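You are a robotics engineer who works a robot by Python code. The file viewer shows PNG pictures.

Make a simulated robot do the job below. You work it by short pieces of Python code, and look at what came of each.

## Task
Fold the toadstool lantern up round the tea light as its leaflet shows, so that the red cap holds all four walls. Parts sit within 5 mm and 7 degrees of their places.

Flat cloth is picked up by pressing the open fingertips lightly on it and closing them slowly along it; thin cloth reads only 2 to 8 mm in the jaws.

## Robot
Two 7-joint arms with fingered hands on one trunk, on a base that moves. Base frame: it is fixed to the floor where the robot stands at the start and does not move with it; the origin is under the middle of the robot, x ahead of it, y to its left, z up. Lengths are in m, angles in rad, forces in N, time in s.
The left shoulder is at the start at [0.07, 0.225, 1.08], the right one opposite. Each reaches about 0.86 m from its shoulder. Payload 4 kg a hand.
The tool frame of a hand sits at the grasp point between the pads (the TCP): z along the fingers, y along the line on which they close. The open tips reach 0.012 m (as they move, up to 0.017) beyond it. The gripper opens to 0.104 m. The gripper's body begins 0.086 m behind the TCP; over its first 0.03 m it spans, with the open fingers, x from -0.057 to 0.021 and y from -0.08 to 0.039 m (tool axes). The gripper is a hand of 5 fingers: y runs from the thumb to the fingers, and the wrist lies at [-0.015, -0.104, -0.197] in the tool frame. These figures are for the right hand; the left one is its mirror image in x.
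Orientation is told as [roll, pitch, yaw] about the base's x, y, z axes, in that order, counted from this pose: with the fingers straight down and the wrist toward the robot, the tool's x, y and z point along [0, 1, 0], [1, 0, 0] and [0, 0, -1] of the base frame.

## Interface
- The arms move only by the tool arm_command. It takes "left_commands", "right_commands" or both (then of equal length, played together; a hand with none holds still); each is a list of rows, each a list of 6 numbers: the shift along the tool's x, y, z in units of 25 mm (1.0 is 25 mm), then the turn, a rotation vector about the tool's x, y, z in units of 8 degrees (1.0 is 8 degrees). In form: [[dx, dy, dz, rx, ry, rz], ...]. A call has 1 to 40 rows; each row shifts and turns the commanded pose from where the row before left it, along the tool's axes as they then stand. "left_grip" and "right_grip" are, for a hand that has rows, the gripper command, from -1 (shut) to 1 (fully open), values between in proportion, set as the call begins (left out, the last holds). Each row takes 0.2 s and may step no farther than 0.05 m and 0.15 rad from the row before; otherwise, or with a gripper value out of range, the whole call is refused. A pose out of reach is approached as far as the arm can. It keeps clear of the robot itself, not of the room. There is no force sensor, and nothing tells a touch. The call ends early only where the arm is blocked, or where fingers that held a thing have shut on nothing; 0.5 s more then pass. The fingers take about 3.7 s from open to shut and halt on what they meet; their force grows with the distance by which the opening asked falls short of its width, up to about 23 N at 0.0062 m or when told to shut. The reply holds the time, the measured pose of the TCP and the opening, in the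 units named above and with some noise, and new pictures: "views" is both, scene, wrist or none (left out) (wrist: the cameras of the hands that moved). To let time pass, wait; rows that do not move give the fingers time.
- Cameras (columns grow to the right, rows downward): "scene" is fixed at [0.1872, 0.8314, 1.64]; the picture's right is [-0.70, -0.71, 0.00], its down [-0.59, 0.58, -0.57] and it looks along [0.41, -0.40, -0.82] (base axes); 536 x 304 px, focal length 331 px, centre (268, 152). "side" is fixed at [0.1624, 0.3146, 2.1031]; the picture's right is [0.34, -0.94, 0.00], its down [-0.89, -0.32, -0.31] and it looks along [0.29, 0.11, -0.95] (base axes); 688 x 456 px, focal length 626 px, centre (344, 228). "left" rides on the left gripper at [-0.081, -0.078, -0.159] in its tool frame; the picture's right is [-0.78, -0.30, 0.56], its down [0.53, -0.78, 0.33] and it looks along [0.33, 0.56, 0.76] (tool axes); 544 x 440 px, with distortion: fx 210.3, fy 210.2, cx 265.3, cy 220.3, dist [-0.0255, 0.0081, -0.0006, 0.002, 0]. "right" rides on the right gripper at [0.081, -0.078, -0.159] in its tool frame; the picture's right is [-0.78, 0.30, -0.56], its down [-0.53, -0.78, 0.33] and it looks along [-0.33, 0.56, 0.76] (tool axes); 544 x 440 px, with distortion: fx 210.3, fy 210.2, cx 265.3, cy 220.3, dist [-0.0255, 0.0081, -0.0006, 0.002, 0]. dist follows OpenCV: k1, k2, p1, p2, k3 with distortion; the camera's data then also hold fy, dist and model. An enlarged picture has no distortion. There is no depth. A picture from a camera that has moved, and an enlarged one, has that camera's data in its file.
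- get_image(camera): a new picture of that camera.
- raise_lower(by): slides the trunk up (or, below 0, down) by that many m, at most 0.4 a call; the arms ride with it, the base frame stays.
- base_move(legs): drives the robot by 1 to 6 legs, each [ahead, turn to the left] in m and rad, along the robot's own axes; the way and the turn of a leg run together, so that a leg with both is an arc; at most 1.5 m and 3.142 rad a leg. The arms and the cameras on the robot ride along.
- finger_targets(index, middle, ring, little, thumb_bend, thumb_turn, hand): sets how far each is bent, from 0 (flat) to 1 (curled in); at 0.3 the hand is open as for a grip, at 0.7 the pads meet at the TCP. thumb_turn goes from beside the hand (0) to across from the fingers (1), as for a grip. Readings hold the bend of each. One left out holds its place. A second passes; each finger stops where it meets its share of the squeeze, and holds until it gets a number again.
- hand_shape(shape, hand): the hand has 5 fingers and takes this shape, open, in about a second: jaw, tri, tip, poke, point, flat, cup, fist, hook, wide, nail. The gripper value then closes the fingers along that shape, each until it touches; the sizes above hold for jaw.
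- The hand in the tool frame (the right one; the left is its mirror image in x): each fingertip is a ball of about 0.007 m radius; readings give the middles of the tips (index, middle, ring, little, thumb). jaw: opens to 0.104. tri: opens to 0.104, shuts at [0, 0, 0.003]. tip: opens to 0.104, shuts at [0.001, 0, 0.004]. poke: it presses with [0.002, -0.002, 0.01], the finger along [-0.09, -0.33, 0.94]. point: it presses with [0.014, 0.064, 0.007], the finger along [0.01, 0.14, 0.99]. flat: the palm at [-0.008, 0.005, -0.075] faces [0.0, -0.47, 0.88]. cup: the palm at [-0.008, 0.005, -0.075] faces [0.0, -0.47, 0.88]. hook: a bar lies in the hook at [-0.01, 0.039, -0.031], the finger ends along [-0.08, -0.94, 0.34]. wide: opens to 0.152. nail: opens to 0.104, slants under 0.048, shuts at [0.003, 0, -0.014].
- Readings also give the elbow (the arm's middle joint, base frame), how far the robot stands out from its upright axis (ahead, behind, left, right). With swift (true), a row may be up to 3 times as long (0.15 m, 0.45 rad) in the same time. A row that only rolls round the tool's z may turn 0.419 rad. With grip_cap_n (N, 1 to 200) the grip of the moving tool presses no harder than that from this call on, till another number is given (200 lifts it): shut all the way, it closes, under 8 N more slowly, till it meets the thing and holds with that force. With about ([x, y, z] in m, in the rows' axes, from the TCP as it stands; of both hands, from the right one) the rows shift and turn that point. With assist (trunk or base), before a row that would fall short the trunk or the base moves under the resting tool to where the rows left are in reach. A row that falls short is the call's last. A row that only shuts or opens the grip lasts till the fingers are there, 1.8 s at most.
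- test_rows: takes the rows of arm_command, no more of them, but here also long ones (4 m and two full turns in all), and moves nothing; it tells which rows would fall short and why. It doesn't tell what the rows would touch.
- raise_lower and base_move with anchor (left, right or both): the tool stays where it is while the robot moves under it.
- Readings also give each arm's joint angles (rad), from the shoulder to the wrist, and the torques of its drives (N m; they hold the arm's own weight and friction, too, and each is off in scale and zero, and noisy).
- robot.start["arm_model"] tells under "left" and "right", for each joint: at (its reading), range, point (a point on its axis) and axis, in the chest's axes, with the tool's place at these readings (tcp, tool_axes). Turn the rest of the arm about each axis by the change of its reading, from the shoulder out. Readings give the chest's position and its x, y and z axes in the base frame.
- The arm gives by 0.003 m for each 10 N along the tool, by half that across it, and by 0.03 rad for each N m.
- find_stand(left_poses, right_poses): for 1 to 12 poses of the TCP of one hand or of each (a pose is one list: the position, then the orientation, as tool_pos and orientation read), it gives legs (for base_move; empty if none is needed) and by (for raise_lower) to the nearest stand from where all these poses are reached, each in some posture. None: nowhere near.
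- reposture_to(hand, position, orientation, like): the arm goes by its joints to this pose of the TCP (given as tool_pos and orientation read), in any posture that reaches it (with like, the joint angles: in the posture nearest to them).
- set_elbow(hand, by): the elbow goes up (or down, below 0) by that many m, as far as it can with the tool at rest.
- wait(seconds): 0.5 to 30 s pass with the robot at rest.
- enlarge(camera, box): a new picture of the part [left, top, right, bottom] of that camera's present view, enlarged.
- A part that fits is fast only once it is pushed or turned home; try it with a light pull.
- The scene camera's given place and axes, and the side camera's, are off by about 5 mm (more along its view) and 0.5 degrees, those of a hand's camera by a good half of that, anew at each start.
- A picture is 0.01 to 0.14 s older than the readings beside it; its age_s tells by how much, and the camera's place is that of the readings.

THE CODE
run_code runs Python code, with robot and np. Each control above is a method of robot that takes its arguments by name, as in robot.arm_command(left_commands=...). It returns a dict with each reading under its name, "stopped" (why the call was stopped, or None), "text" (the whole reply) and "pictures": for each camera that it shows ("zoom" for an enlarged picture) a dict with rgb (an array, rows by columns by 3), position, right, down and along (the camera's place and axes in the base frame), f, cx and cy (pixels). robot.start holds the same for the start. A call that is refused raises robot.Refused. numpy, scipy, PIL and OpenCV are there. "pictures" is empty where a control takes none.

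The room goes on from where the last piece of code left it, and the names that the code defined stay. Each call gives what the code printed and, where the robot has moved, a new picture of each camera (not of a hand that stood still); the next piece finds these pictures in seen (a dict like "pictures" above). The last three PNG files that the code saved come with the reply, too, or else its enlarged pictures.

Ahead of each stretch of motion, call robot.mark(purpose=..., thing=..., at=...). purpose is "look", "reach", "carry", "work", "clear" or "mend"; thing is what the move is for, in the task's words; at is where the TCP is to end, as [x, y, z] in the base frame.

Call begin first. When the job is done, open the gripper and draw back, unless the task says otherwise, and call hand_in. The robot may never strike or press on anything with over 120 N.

Request:
begin()

```text
The code runs in /workdir/runs/start0.
time: 0.0
left_tool_pos: [0.3484, 0.5008, 1.0521]
left_orientation: [0.001, 0.0, 0.001]
left_grip_width: 0.1036
left_shape: jaw
left_bend: [0.3, 0.3, 0.3, 0.3, 0.3, 0.97]
left_fingertips: [[-0.0062, 0.0579, 0.0027], [0.0111, 0.059, 0.0042], [0.0284, 0.0604, -0.0003], [0.0428, 0.0568, -0.0192], [0.0001, -0.0587, 0.0019]]
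left_joint angles: [-0.028, 1.239, 0.993, 2.002, 1.447, -1.939, 0.157]
left_joint torques: [4.75, 14.12, 3.22, 1.77, -0.36, 0.57, 0.04]
left_elbow: [0.078, 0.5386, 0.9901]
right_tool_pos: [0.5054, 0.061, 1.0814]
right_orientation: [0.0, 0.003, 0.0]
right_grip_width: 0.1037
right_shape: jaw
right_bend: [0.3, 0.3, 0.3, 0.3, 0.3, 0.97]
right_fingertips: [[0.0064, 0.058, 0.0035], [-0.0111, 0.0586, 0.0038], [-0.0278, 0.0585, 0.0003], [-0.0432, 0.0569, -0.0191], [-0.0005, -0.0592, 0.0016]]
right_joint angles: [1.96, 0.152, -1.393, 1.616, -1.819, 1.717, -1.717]
right_joint torques: [17.02, -1.12, 8.27, -2.16, -0.72, 0.15, 0.02]
right_elbow: [0.3715, -0.2541, 1.2095]
trunk travel left (down, up): [-0.575, 0.365]
robot x, y, heading: [-0.0004, 0.0013, 0.004]
stands out: [0.581, 0.27, 0.604, 0.315]
chest position: [-0.0004, 0.0001, 1.0795]
chest axes: [[1.0, 0.0, -0.0001], [0.0, 1.0, -0.0002], [0.0001, 0.0002, 1.0]]
at 0 s; pictures: scene, right, left, side
```

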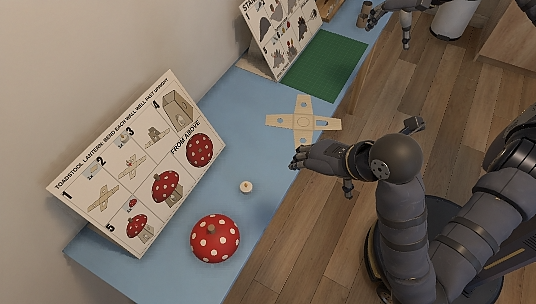

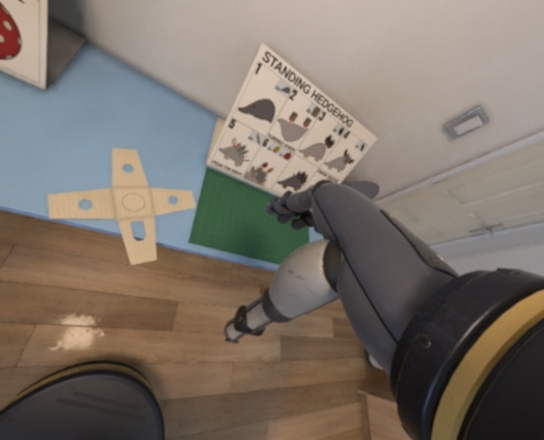

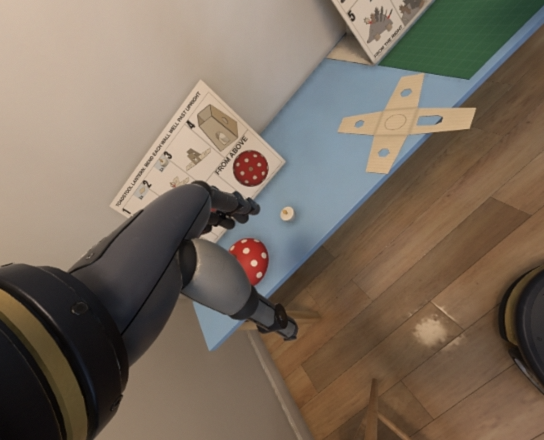

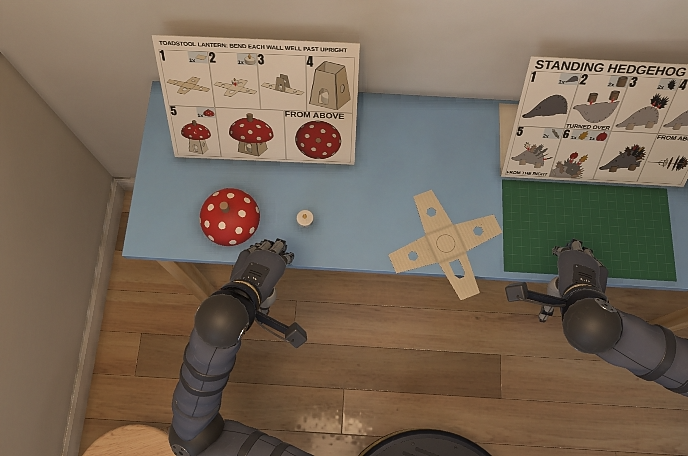

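```python
from PIL import Image
import cv2
def save(rgb,name,scale=1):
    im=Image.fromarray(np.asarray(rgb).astype(np.uint8))
    if scale!=1: im=im.resize((int(im.width*scale),int(im.height*scale)),Image.LANCZOS)
    im.save(name)
r1=robot.enlarge(camera="side",box=[145,25,370,175]); print(r1['text']); 
z=r1['pictures']['zoom']; print(z['rgb'].shape,{k:v for k,v in z.items() if k!='rgb'})
save(z['rgb'],'a.png',2)
r2=robot.enlarge(camera="side",box=[375,180,525,310]); 
save(r2['pictures']['zoom']['rgb'],'b.png',2)
r3=robot.enlarge(camera="side",box=[190,170,330,260]); 
save(r3['pictures']['zoom']['rgb'],'c.png',2)
print(robot.start.keys()); print(robot.start['arm_model'])
```

```text
3.04 times; it has an f, cx and cy of its own
(456, 688, 3) {'position': array([0.1624, 0.3146, 2.1031]), 'right': array([ 0.3393, -0.9407,  0.    ]), 'down': array([-0.8939, -0.3225, -0.3115]), 'along': array([ 0.293 ,  0.1057, -0.9502]), 'f': 1904.3, 'cx': 607.0, 'cy': 617.1, 'age_s': 0.094}
dict_keys(['stopped', 'text', 'time', 'left_tool_pos', 'left_orientation', 'left_grip_width', 'left_shape', 'left_bend', 'left_fingertips', 'left_joint angles', 'left_joint torques', 'left_elbow', 'right_tool_pos', 'right_orientation', 'right_grip_width', 'right_shape', 'right_bend', 'right_fingertips', 'right_joint angles', 'right_joint torques', 'right_elbow', 'trunk travel left (down, up)', 'robot x, y, heading', 'stands out', 'chest position', 'chest axes', 'pictures', 'arm_model'])
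{'left': {'at': [-0.02705, 1.23918, 0.99379, 2.00119, 1.44758, -1.93958, 0.15778], 'range': [[-1.15192, 2.96706], [-0.40143, 2.56563], [-2.56563, 2.56563], [0.03491, 2.51327], [-2.86234, 2.86234], [-2.00713, 2.00713], [-3.00197, 3.00197]], 'point': [[0.0698, 0.1548, 0.0001], [0.0698, 0.2248, 0.0001], [0.069, 0.3184, -0.0321], [0.0783, 0.5422, -0.0917], [0.1343, 0.5472, -0.0075], [0.2436, 0.5162, 0.17], [0.2767, 0.5162, 0.1261]], 'axis': [[0.0, -1.0, -0.0002], [0.9996, 0.0, -0.0269], [0.0088, -0.9456, 0.3253], [0.8239, -0.1775, -0.5382], [-0.5186, 0.1467, -0.8423], [-0.1254, -0.9876, -0.0948], [-0.602, -0.0002, 0.7985]], 'slides': [False, False, False, False, False, False, False], 'tcp': [0.3481, 0.5013, -0.0272], 'tool_axes': [[0.0, 1.0, 0.0002], [1.0, 0.0, 0.0002], [0.0002, 0.0002, -1.0]]}, 'right': {'at': [1.95966, 0.15167, -1.3926, 1.616, -1.81951, 1.71671, -1.71758], 'range': [[-1.15192, 2.96706], [-0.40143, 2.56563], [-2.56563, 2.56563], [0.03491, 2.51327], [-2.86234, 2.86234], [-2.00713, 2.00713], [-3.00197, 3.00197]], 'point': [[0.0698, -0.1552, 0.0], [0.0698, -0.2252, 0.0], [0.1604, -0.2402, 0.0371], [0.3731, -0.2557, 0.1281], [0.3943, -0.1607, 0.156], [0.4004, 0.0456, 0.1989], [0.4334, 0.0456, 0.1549]], 'axis': [[0.0, -1.0, -0.0002], [0.3793, 0.0002, -0.9253], [0.9147, -0.1511, 0.3749], [-0.398, -0.1754, 0.9004], [0.0289, 0.9787, 0.2034], [-0.7908, 0.1469, -0.5942], [0.6007, -0.0002, -0.7995]], 'slides': [False, False, False, False, False, False, False], 'tcp': [0.5046, 0.0606, 0.0015], 'tool_axes': [[0.0006, 1.0, 0.0002], [1.0, -0.0006, -0.0014], [-0.0014, 0.0002, -1.0]]}}
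at 0 s; pictures: a.png, b.png, c.png
```

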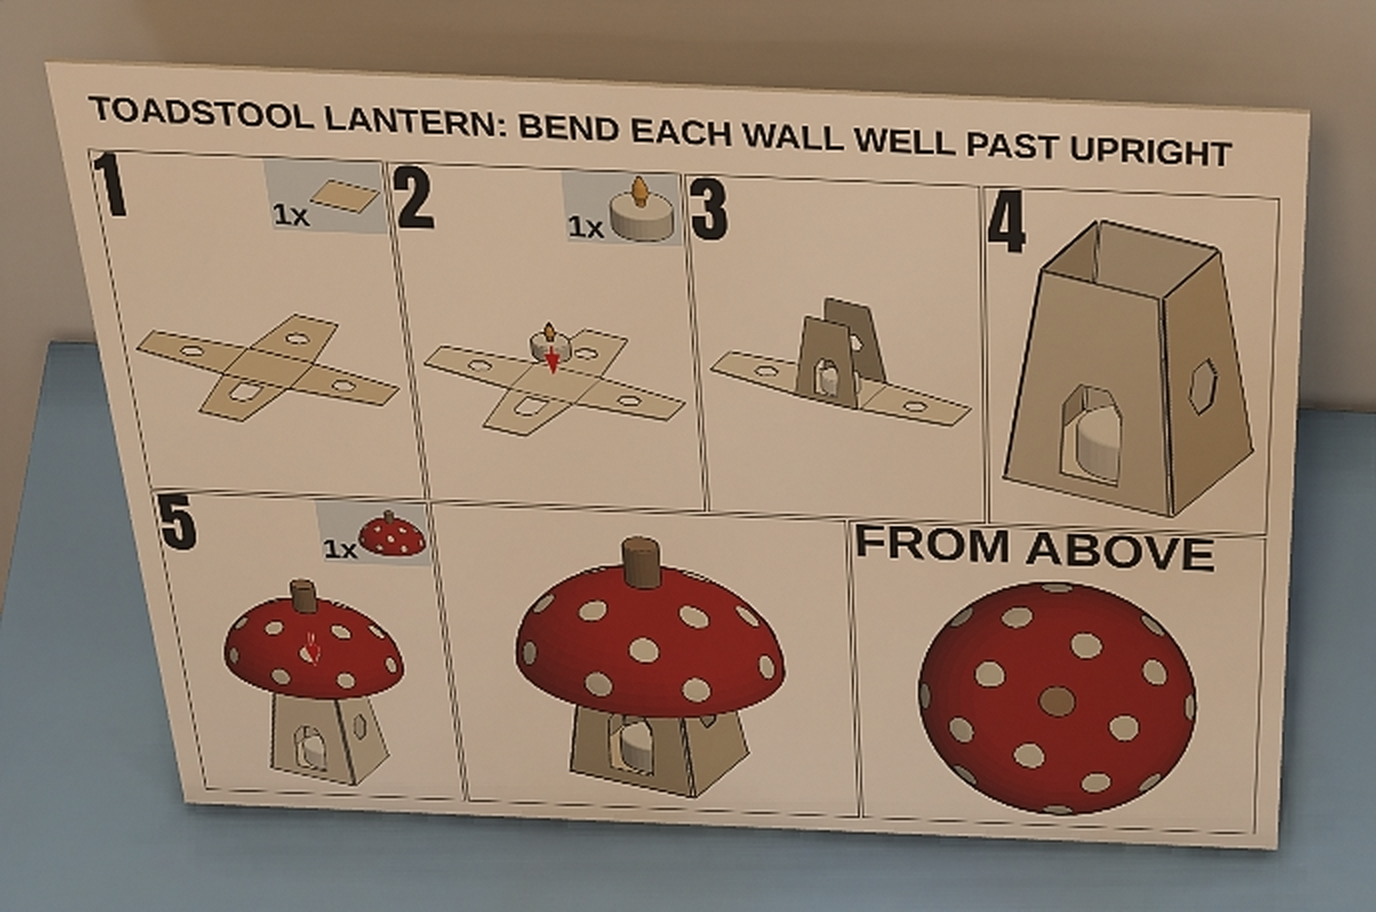

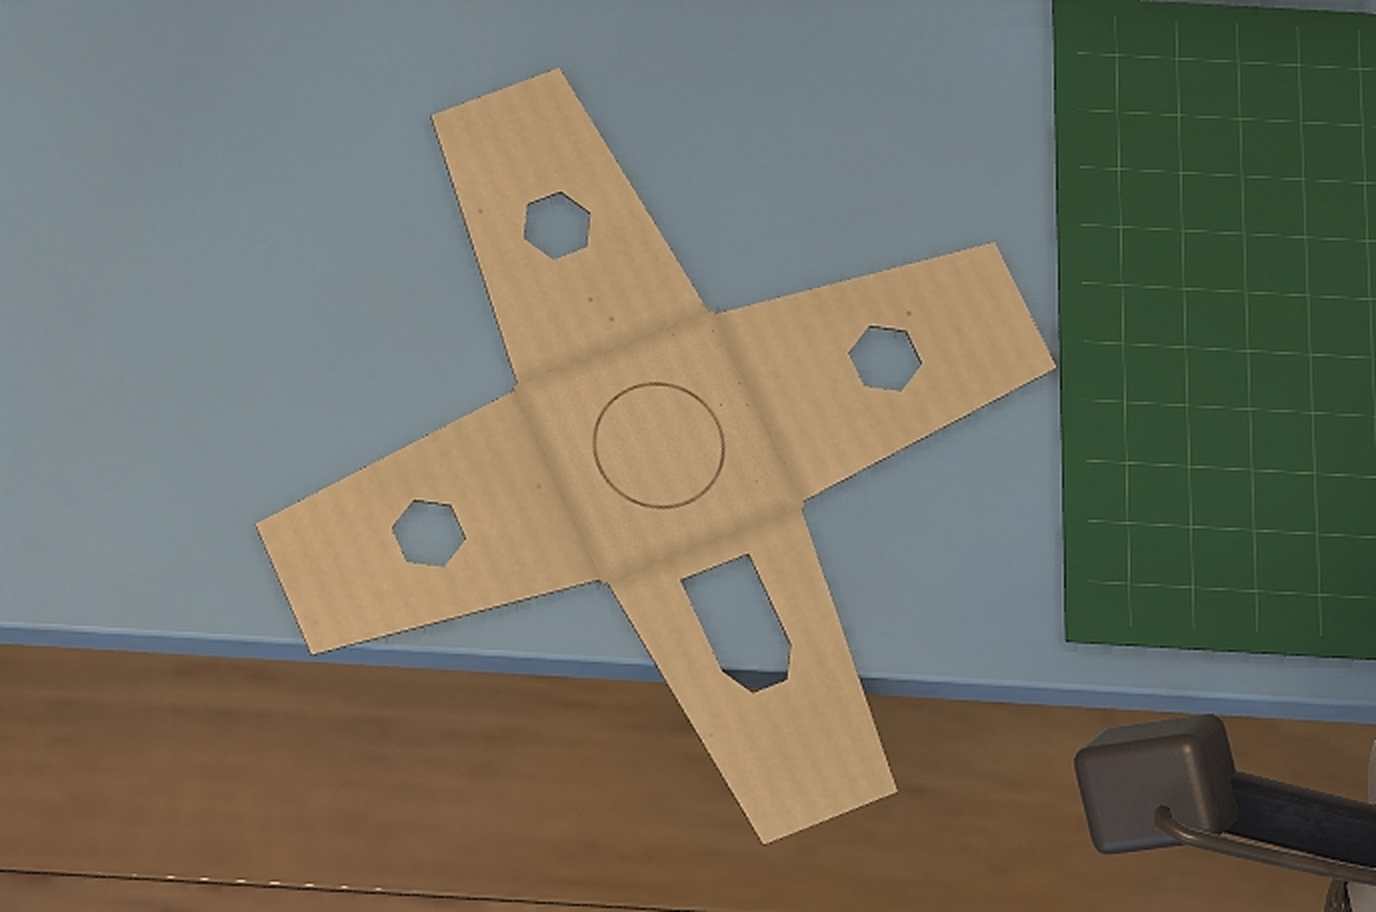

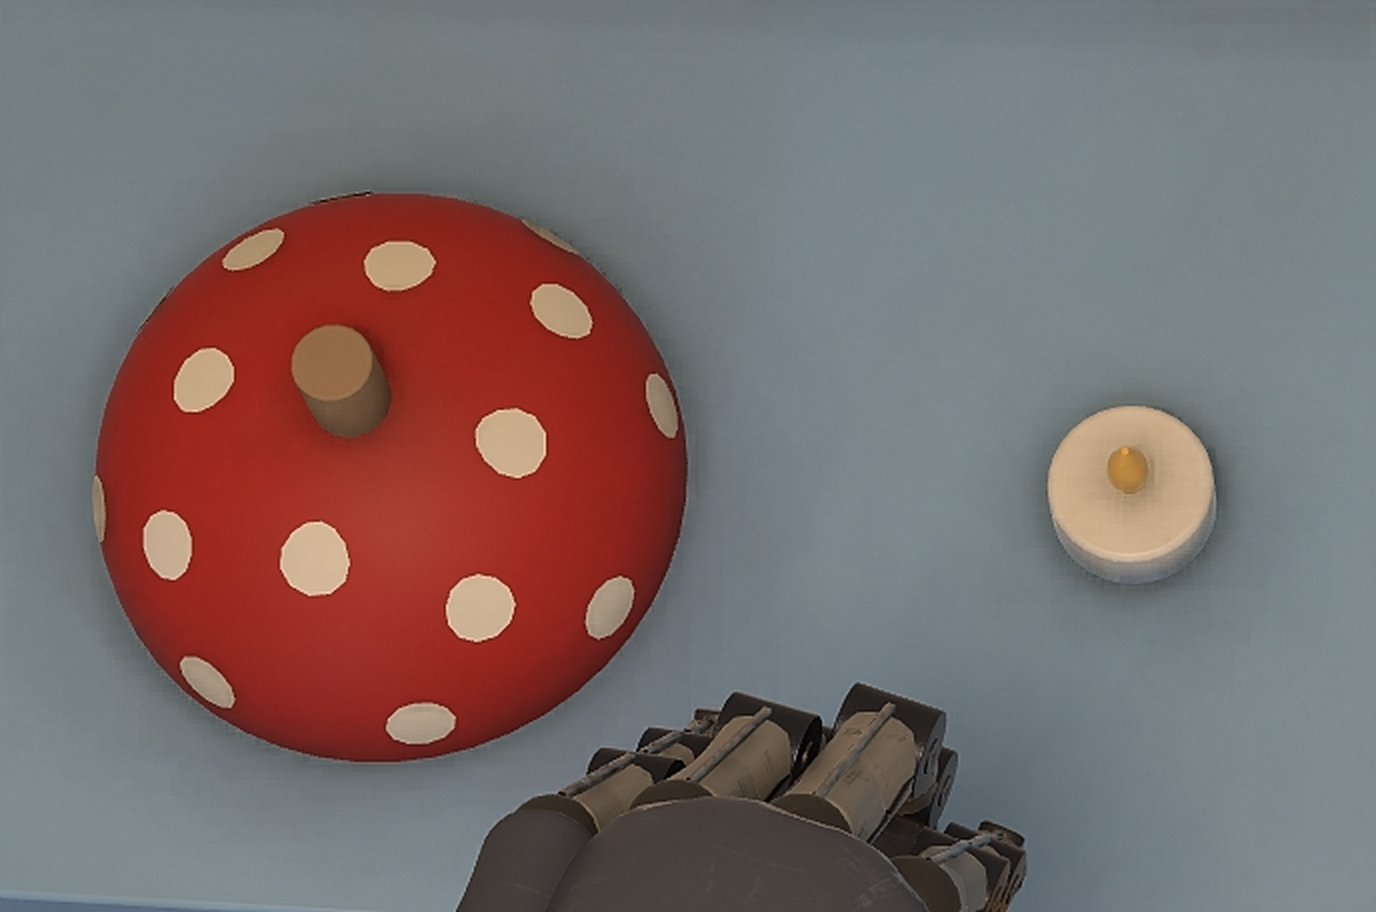

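```python
Z={}
def zoom(cam,box,name,scale=2):
    r=robot.enlarge(camera=cam,box=box); z=r['pictures']['zoom']; Z[name]=z; save(z['rgb'],name+'.png',scale); return z
Z['side_net']=r2['pictures']['zoom']; Z['side_cap']=r3['pictures']['zoom']
zoom('scene',[255,85,355,155],'scene_net',2.5)
zoom('scene',[175,170,275,270],'scene_cap',3)
zoom('side',[250,50,360,118],'leaf34')
for k,z in Z.items(): print(k,z['rgb'].shape,z['f'],z['cx'],z['cy'])
```

```text
side_net (456, 688, 3) 2197.3 -27.8 168.4
side_cap (456, 688, 3) 3078.4 756.8 291.9
scene_net (304, 536, 3) 1437.6 107.3 291.0
scene_cap (304, 536, 3) 1006.3 398.7 -54.7
leaf34 (456, 688, 3) 3918.0 587.9 1128.7
at 0 s; pictures: scene_net.png, scene_cap.png, leaf34.png
```

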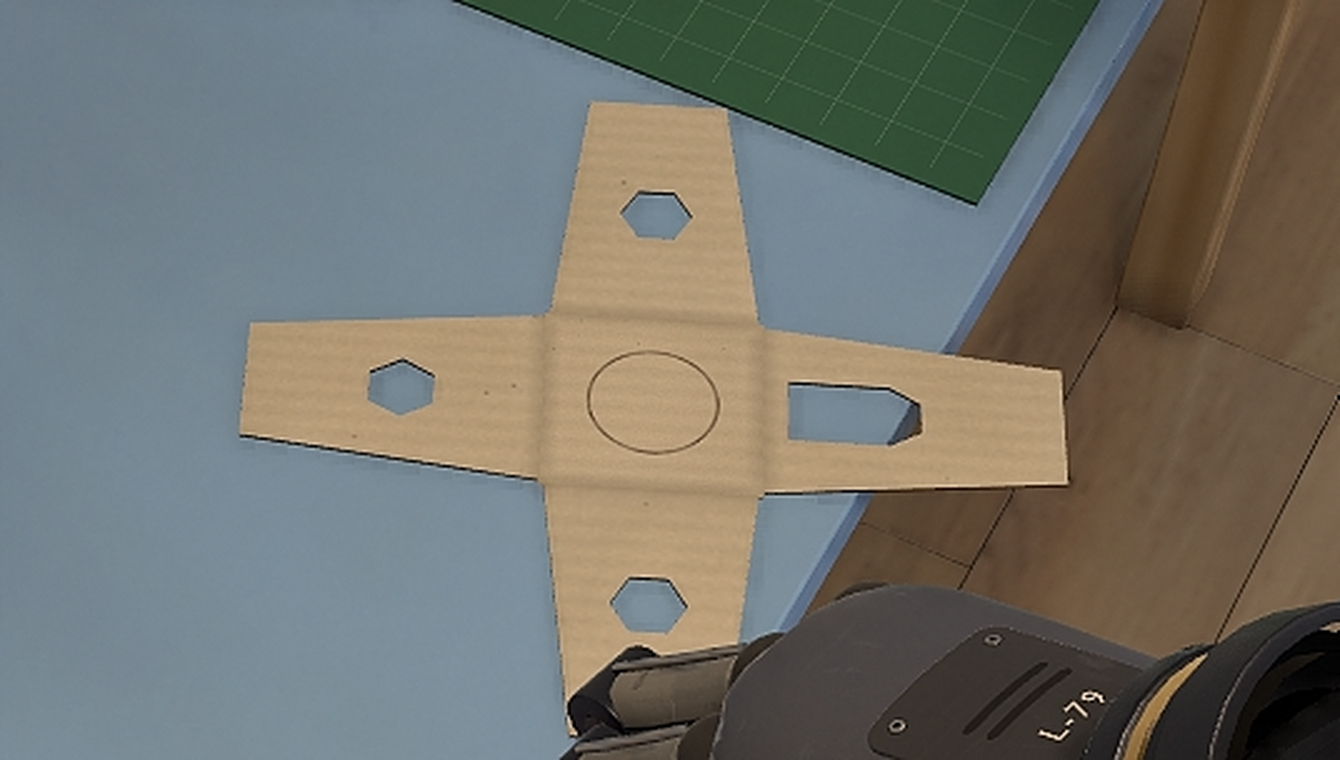

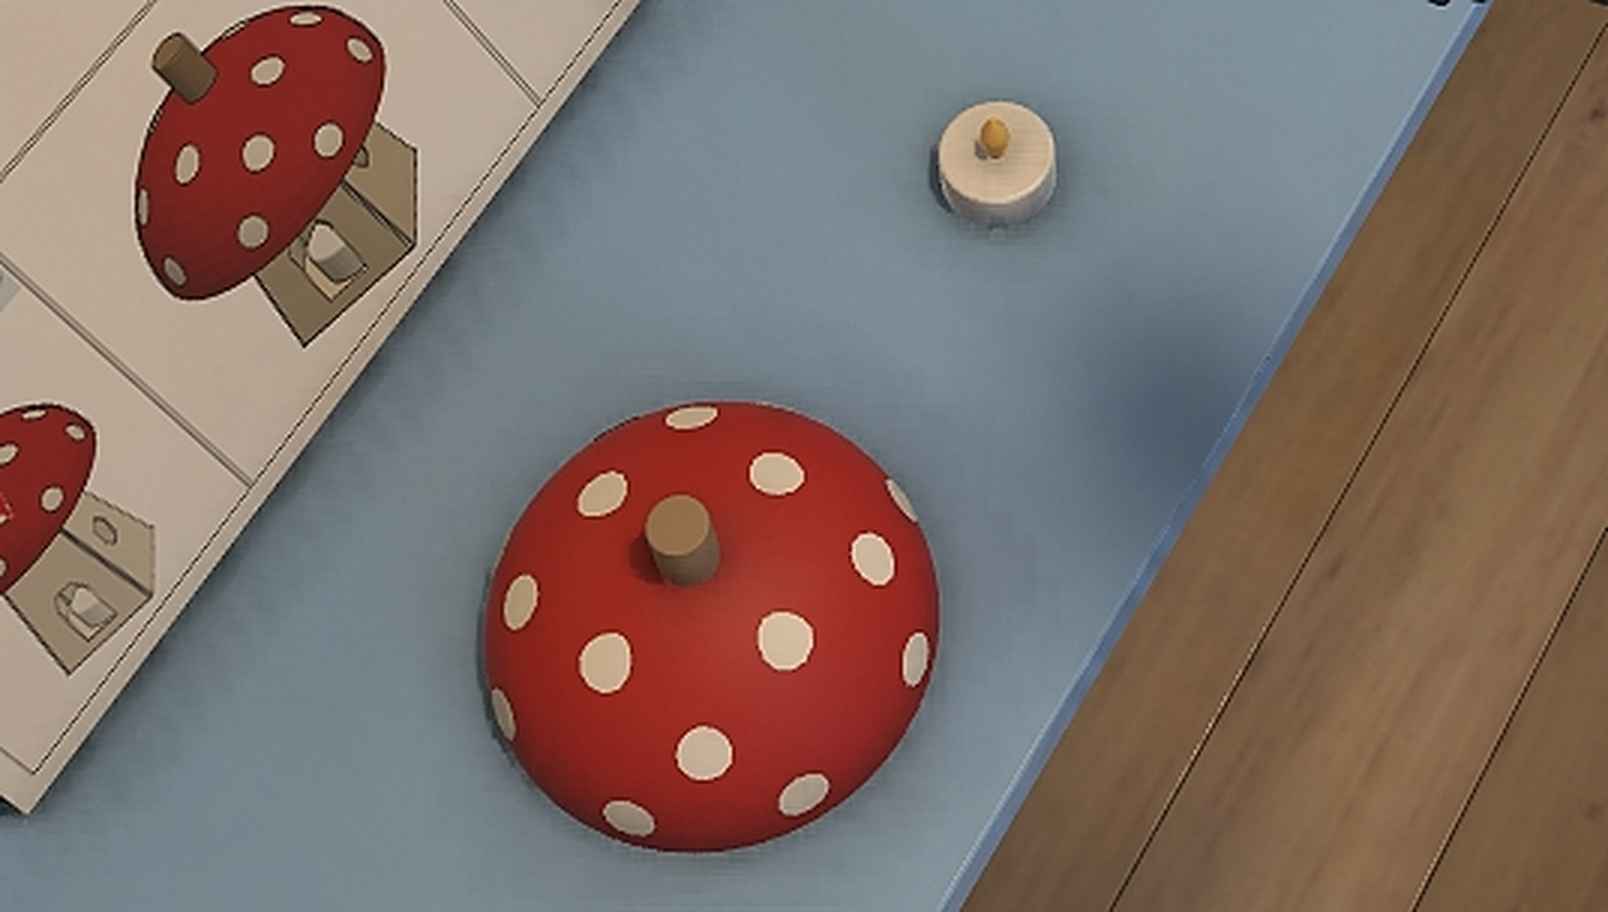

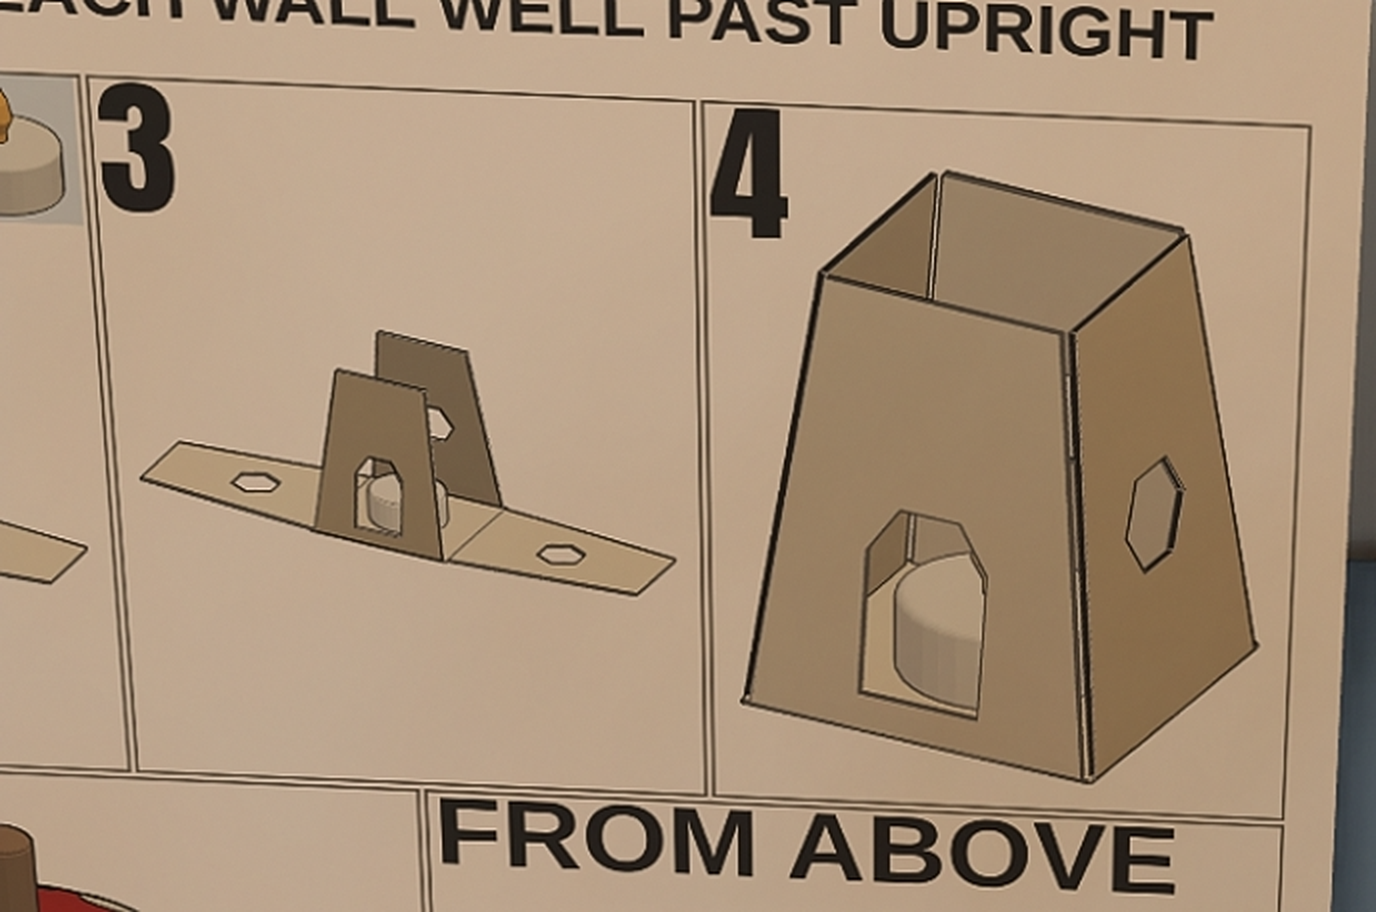

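```python
def ray(z,u,v,s=1):
    u=(u+0.5)/s-0.5; v=(v+0.5)/s-0.5
    d=np.array(z['along'])+np.array(z['right'])*(u-z['cx'])/z['f']+np.array(z['down'])*(v-z['cy'])/z.get('fy',z['f'])
    return np.array(z['position']),d/np.linalg.norm(d)
def tri(rays):
    A=np.zeros((3,3));b=np.zeros(3)
    for o,d in rays:
        M=np.eye(3)-np.outer(d,d);A+=M;b+=M@o
    p=np.linalg.solve(A,b)
    return p,[round(float(np.linalg.norm(np.cross(p-o,d)))*1000,1) for o,d in rays]
def onz(z,u,v,h,s=1):
    o,d=ray(z,u,v,s); return o+d*(h-o[2])/d[2]
def proj(z,p,s=1):
    q=np.array(p)-z['position']; w=q@z['along']
    return ((z['cx']+z['f']*(q@z['right'])/w+0.5)*s-0.5,(z['cy']+z.get('fy',z['f'])*(q@z['down'])/w+0.5)*s-0.5)
np.set_printoptions(precision=4,suppress=True,linewidth=160)
S={'bl':(432,116),'br':(559,68),'rb':(995,241),'rf':(1056,367),'dr':(898,791),'dl':(765,844),'BL':(516,387),'BR':(714,313),'FR':(803,503),'FL':(606,580),'c':(659,445)}
C={'bl':(240,435),'br':(250,323),'rb':(591,102),'rf':(726,108),'dr':(1061,371),'dl':(1068,484),'BL':(541,481),'BR':(550,314),'FR':(761,326),'FL':(762,495),'c':(653,402)}
for k in S: print(k,*tri([ray(Z['side_net'],*S[k],2),ray(Z['scene_net'],*C[k],2.5)]))
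print('knob',*tri([ray(Z['side_cap'],332,362,2),ray(Z['scene_cap'],678,525,3)]))
print('tea',*tri([ray(Z['side_cap'],1131,484,2),ray(Z['scene_cap'],997,152,3)]))
print('flame',*tri([ray(Z['side_cap'],1126,451,2),ray(Z['scene_cap'],992,121,3)]))
zoom('right',[35,135,205,275],'right_net',2.5)
zoom('left',[325,60,485,190],'left_net',2.5)
zoom('left',[215,190,325,295],'left_cap',2.5)
```

```text
bl [0.6979 0.3401 0.774 ] [1.3, 1.3]
br [0.7276 0.3065 0.7751] [1.5, 1.5]
rb [0.7183 0.1571 0.774 ] [1.3, 1.3]
rf [0.6842 0.1276 0.7745] [1.7, 1.7]
dr [0.5358 0.1365 0.7722] [1.7, 1.7]
dl [0.5062 0.1703 0.7713] [1.7, 1.7]
BL [0.6197 0.2868 0.774 ] [1.6, 1.6]
BR [0.6646 0.2348 0.7734] [1.3, 1.3]
FR [0.6142 0.1902 0.7728] [1.6, 1.6]
FL [0.5695 0.2411 0.7718] [1.5, 1.5]
c [0.6169 0.2385 0.7735] [1.6, 1.6]
knob [0.5098 0.7115 0.8539] [1.3, 1.3]
tea [0.5618 0.5505 0.7907] [1.6, 1.6]
flame [0.5625 0.5507 0.8104] [1.5, 1.5]
at 0 s; pictures: right_net.png, left_net.png, left_cap.png
```

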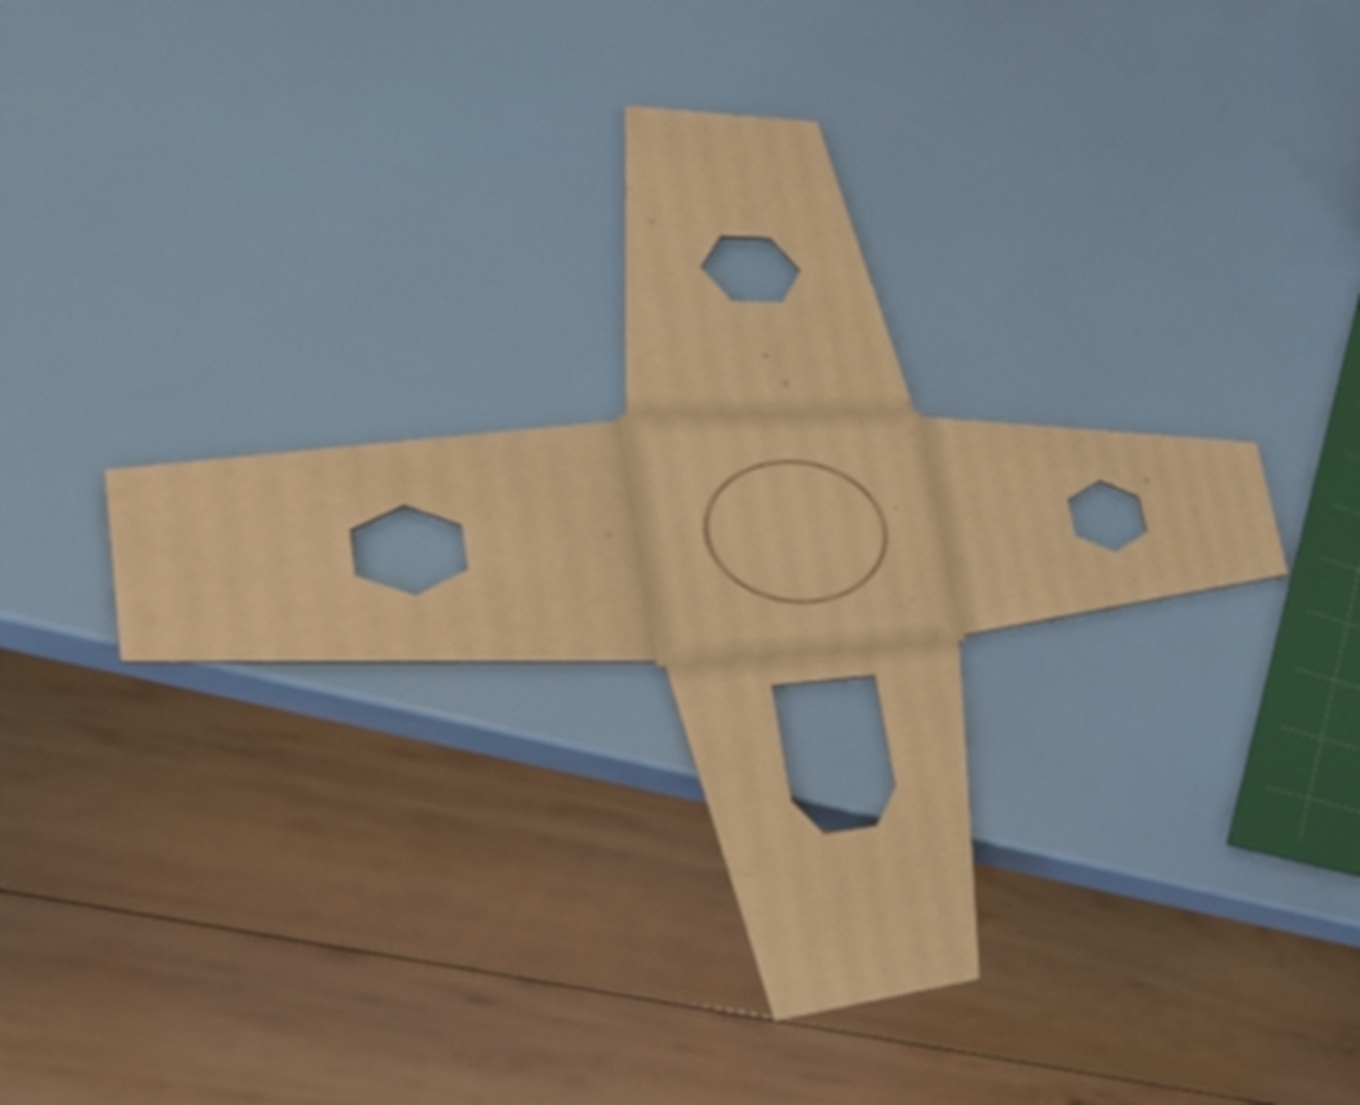

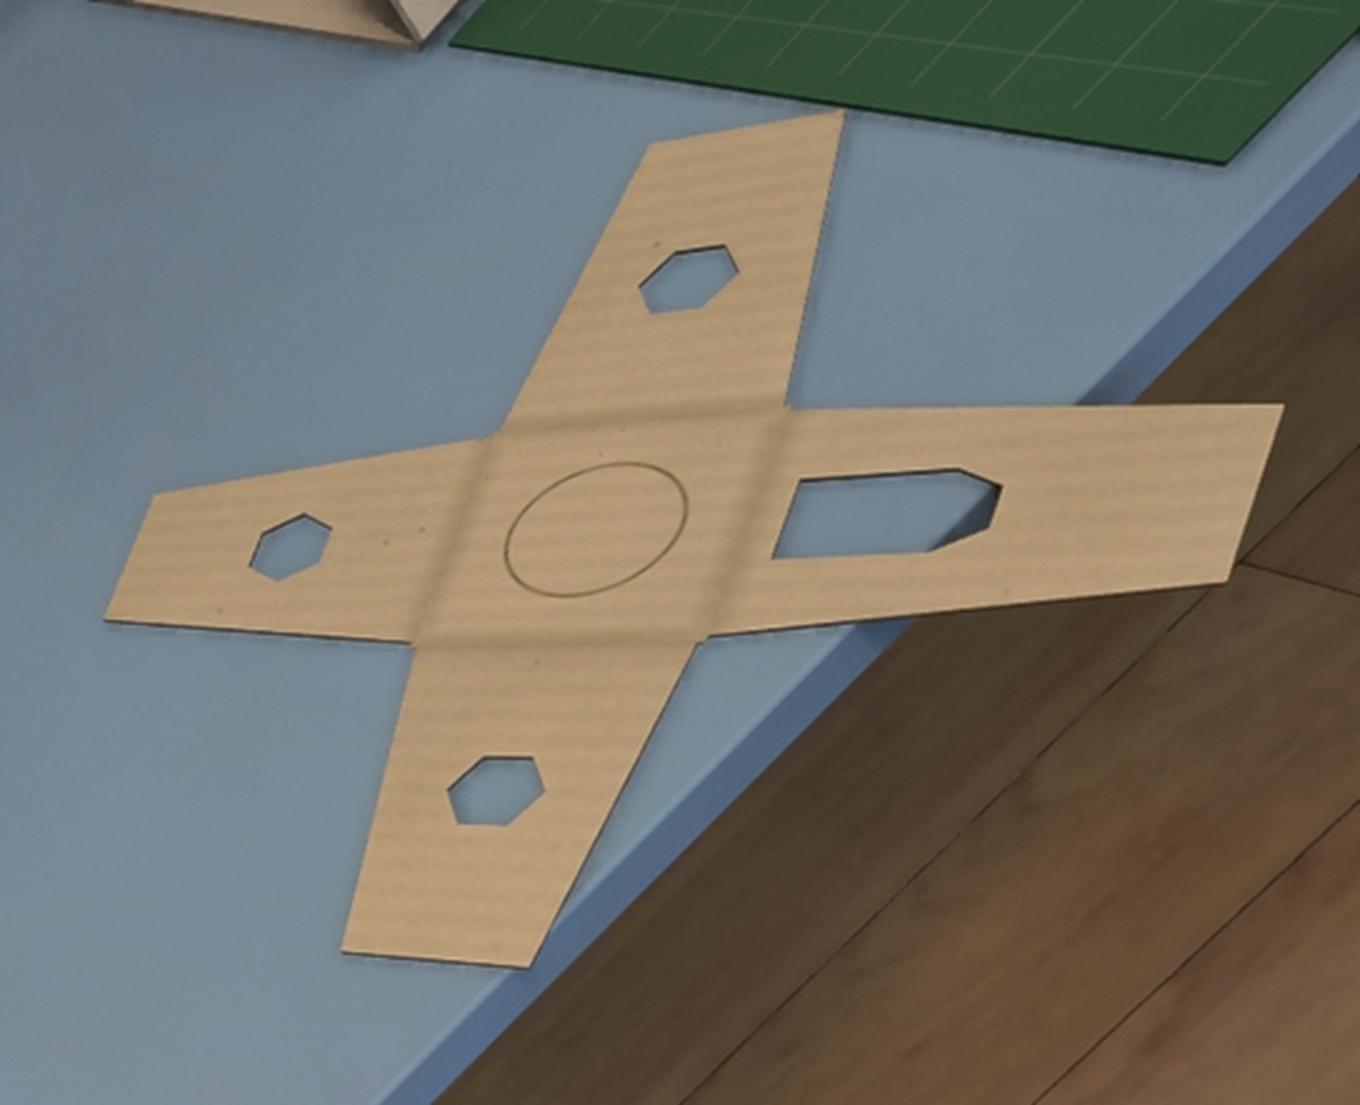

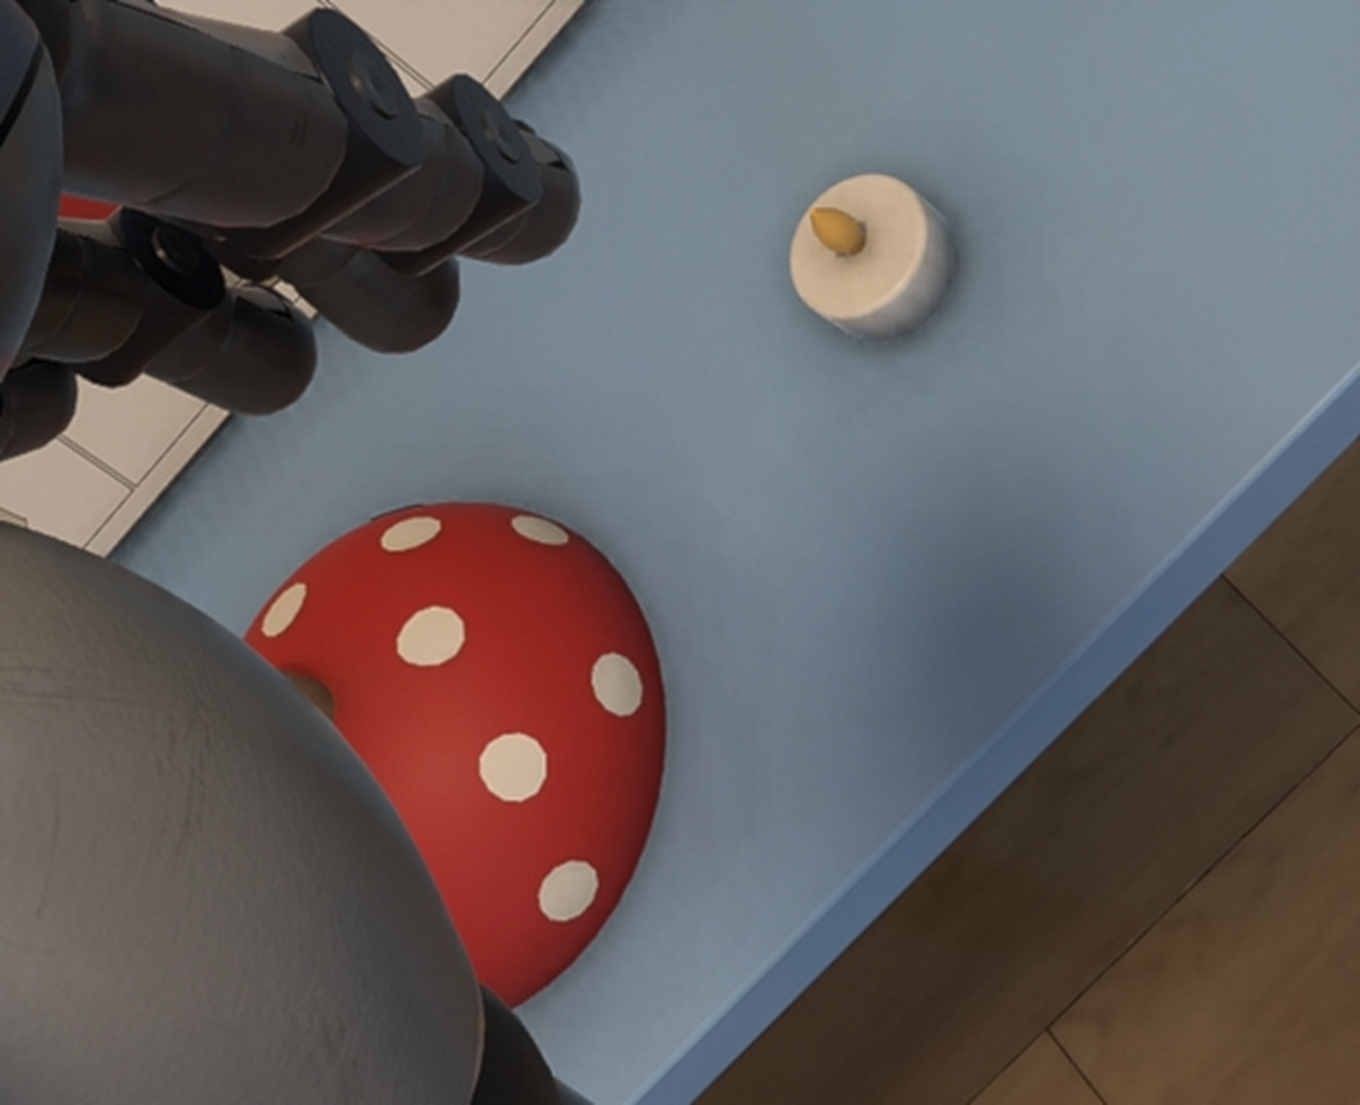

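```python
from scipy.optimize import least_squares
from scipy.spatial.transform import Rotation as Rot
S.update({'lf':(312,655),'lb':(256,525)})
Rr={'bl':(626,106),'br':(818,122),'rb':(1256,443),'rf':(1287,573),'dr':(979,977),'dl':(776,1020),'lf':(122,659),'lb':(105,471),'BL':(624,415),'BR':(916,414),'FR':(962,638),'FL':(662,663),'c':(796,531)}
Ll={'bl':(105,619),'br':(154,494),'rb':(649,144),'rf':(845,110),'dr':(1284,404),'dl':(1227,580),'lf':(530,966),'lb':(342,951),'BL':(414,642),'BR':(494,436),'FR':(788,406),'FL':(702,639),'c':(597,529)}
obs=[]
for k in S:
    obs.append((k,'side',Z['side_net'],S[k],2))
    if k in C: obs.append((k,'scene',Z['scene_net'],C[k],2.5))
    obs.append((k,'right',Z['right_net'],Rr[k],2.5)); obs.append((k,'left',Z['left_net'],Ll[k],2.5))
obs+=[('knob','side',Z['side_cap'],(332,362),2),('knob','scene',Z['scene_cap'],(678,525),3),
('tea','side',Z['side_cap'],(1131,484),2),('tea','scene',Z['scene_cap'],(997,152),3),('tea','left',Z['left_cap'],(858,246),2.5),
('flame','side',Z['side_cap'],(1126,451),2),('flame','scene',Z['scene_cap'],(992,121),3),('flame','left',Z['left_cap'],(813,212),2.5),
('mat','side',Z['side_net'],(1066,640),2),('mat','scene',Z['scene_net'],(976,203),2.5),('mat','left',Z['left_net'],(1226,161),2.5),('mat','right',Z['right_net'],(1229,843),2.5)]
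names=sorted(set(o[0] for o in obs)); cams=['side','scene','left','right']
P0={k:tri([ray(z,*uv,s) for kk,c,z,uv,s in obs if kk==k]) for k in names}
for k in names: print(k,*P0[k])
def adj(z,e):
    # e: error in camera axes (right,down,along) translation and rotation
    M=np.array([z['right'],z['down'],z['along']]).T
    M2=M@Rot.from_rotvec(e[3:]).as_matrix()
    zz=dict(z); zz['position']=np.array(z['position'])+M@e[:3]; zz['right'],zz['down'],zz['along']=M2.T
    return zz
netk=list(S.keys())
def res(x):
    E=dict(zip(cams,x[:24].reshape(4,6))); P=dict(zip(names,x[24:].reshape(-1,3)))
    r=[]
    for k,c,z,uv,s in obs:
        r+=list((np.array(proj(adj(z,E[c]),P[k],s))-uv)/1.5)
    for c in cams:
        f=1 if c in('side','scene') else 0.6
        r+=list(E[c][:3]/(np.array([.003,.003,.005])*f))+list(E[c][3:]/(0.005*f))
    zs=np.array([P[k][2] for k in netk if k[0]!='d']); r+=list((zs-zs.mean())/0.0003)
    return np.array(r)
sol=least_squares(res,np.r_[np.zeros(24),np.concatenate([P0[k][0] for k in names])],x_scale=0.001)
E=dict(zip(cams,sol.x[:24].reshape(4,6))); P=dict(zip(names,sol.x[24:].reshape(-1,3)))
print(sol.cost); print(E)
for k in names: print(k,P[k])
cov=np.linalg.inv(sol.jac.T@sol.jac); print(np.sqrt(np.diag(cov))[24:27])
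for a,b in [('bl','br'),('rb','rf'),('dr','dl'),('lf','lb'),('BL','BR'),('BR','FR'),('FR','FL'),('FL','BL')]: print(a,b,np.linalg.norm(P[a]-P[b]))
for a,b in [('bl','br'),('rb','rf'),('dr','dl'),('lf','lb')]:
    v=(P[a]+P[b])/2-P['c']; print(a,np.linalg.norm(v),np.degrees(np.arctan2(v[1],v[0])))
```

```text
BL [0.6221 0.2823 0.7641] [4.0, 3.8, 2.1, 2.7]
BR [0.667  0.2305 0.7637] [3.4, 4.0, 2.1, 2.5]
FL [0.5705 0.2369 0.7633] [3.5, 4.0, 2.7, 2.5]
FR [0.6157 0.185  0.7636] [4.0, 4.3, 3.0, 2.8]
bl [0.7014 0.3361 0.7632] [3.9, 3.8, 1.6, 2.9]
br [0.7319 0.3019 0.7634] [4.2, 4.1, 1.9, 2.7]
c [0.6184 0.2337 0.7641] [3.9, 4.3, 2.5, 3.2]
dl [0.5061 0.1657 0.7645] [3.6, 4.2, 3.4, 2.5]
dr [0.536  0.1316 0.7649] [3.6, 4.2, 3.3, 2.7]
flame [0.565  0.5491 0.8013] [3.0, 3.0, 2.8]
knob [0.5098 0.7115 0.8539] [1.3, 1.3]
lb [0.5497 0.3466 0.7614] [3.4, 1.4, 2.3]
lf [0.5152 0.3164 0.7623] [3.5, 1.6, 2.2]
mat [0.6006 0.0946 0.7646] [4.4, 4.3, 2.9, 3.6]
rb [0.7216 0.1512 0.7635] [4.3, 3.9, 2.6, 2.8]
rf [0.6869 0.1214 0.7642] [4.3, 4.5, 2.8, 3.1]
tea [0.5644 0.5488 0.7806] [3.2, 3.5, 3.2]
15.404297046691397
{'side': array([ 0.0008,  0.    , -0.0014, -0.002 ,  0.0029,  0.0018]), 'scene': array([ 0.0014, -0.0014, -0.0015, -0.004 ,  0.0032, -0.001 ]), 'left': array([-0.    ,  0.0003, -0.0007,  0.0016, -0.0001, -0.0019]), 'right': array([-0.0008, -0.0005,  0.0015, -0.0005, -0.0008,  0.0004])}
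BL [0.6201 0.2802 0.7651]
BR [0.6647 0.2288 0.765 ]
FL [0.5684 0.2351 0.7649]
FR [0.6135 0.1833 0.765 ]
bl [0.6988 0.334  0.765 ]
br [0.7292 0.2998 0.765 ]
c [0.6163 0.2317 0.7651]
dl [0.5045 0.1637 0.7648]
dr [0.5344 0.1296 0.765 ]
flame [0.563  0.5464 0.8013]
knob [0.5109 0.709  0.8432]
lb [0.5484 0.344  0.765 ]
lf [0.5145 0.3141 0.765 ]
mat [0.5987 0.0927 0.7652]
rb [0.719  0.1495 0.765 ]
rf [0.6847 0.1197 0.7651]
tea [0.5624 0.5461 0.7804]
[0.0023 0.0016 0.0033]
bl br 0.045732744447013494
rb rf 0.04550164522797203
dr dl 0.045331429504723554
lf lb 0.04521585888542181
BL BR 0.06803958452545589
BR FR 0.06852521251819411
FR FL 0.06870359442224537
FL BL 0.06867232107781947
bl 0.1295632754159458 41.0951398709325
rb 0.1293988891202254 -48.628435838541186
dr 0.12890996711836764 -138.7111819622965
lf 0.12919232862711713 131.07885019996536
at 0 s; pictures: none, as the robot has not moved
```

```python
sd=adj(robot.start['pictures']['side'],E['side']); sc=adj(robot.start['pictures']['scene'],E['scene'])
zs=adj(Z['side_net'],E['side'])
e1=onz(zs,0,624,0.7635,2); e2=onz(zs,1370,698,0.7635,2); print('edge',e1,e2,np.degrees(np.arctan2(*(e1-e2)[[1,0]])))
print('table corners',onz(sd,123,254,0.7635),onz(sd,152,82,0.7635),onz(sd,500,99,0.7635))
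for n,a,b in [('TL',(152,35),(46,188)),('TR',(360,43),(169,69)),('BR',(355,164),(226,146)),('BL',(175,157),(140,259))]:
    print('leaflet',n,*tri([ray(sd,*a),ray(sc,*b)]))
print('hedgehog BL',*tri([ray(sd,502,177),ray(sc,278,81)]))
print('left wall foot',onz(sd,120,190,0),onz(sd,80,440,0))
zc=adj(Z['side_cap'],E['side'])
print('tea dia',np.linalg.norm(onz(zc,1048,484,0.7804,2)-onz(zc,1214,484,0.7804,2)))
print('knob dia',np.linalg.norm(onz(zc,292,362,0.843,2)-onz(zc,372,362,0.843,2)))
print('cap dia',np.linalg.norm(onz(zc,96,480,0.77,2)-onz(zc,688,480,0.77,2)))
print('circle dia',np.linalg.norm(onz(zs,594,445,0.765,2)-onz(zs,724,445,0.765,2)))
AM=robot.start['arm_model']
def fk(h,q):
    m=AM[h]; R=np.eye(3); t=np.zeros(3); pts=[]
    for i in range(7):
        a=np.array(m['axis'][i]); p=np.array(m['point'][i]); pts.append(R@p+t)
        Ri=Rot.from_rotvec(a/np.linalg.norm(a)*(q[i]-m['at'][i])).as_matrix()
        t=R@(p-Ri@p)+t; R=R@Ri
    return R@np.array(m['tcp'])+t, R@np.array(m['tool_axes']).T, np.array(pts)
zoom('left',[430,95,490,143],'t1',2)
zoom('right',[250,170,340,243],'t2',2)
zoom('side',[222,105,350,165],'t3',2)
```

```text
edge [0.491  0.4097 0.7635] [ 0.6131 -0.0016  0.7635] 106.5312560136189
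table corners [0.3517 0.8993 0.7635] [0.7686 1.0239 0.7635] [1.01   0.2137 0.7635]
leaflet TL [0.7456 0.9286 1.0283] [1.0, 1.0]
leaflet TR [0.8727 0.5311 1.0237] [0.4, 0.4]
leaflet BR [0.7291 0.4861 0.7624] [2.0, 2.0]
leaflet BL [0.6025 0.8847 0.7719] [0.2, 0.2]
hedgehog BL [0.8114 0.1568 0.772 ] [0.8, 0.8]
left wall foot [0.6723 1.3481 0.    ] [-0.1418  1.0915  0.    ]
tea dia 0.03773640636514639
knob dia 0.01742886359805909
cap dia 0.13558790420370362
circle dia 0.04137544548290975
at 0 s; pictures: t1.png, t2.png, t3.png
```

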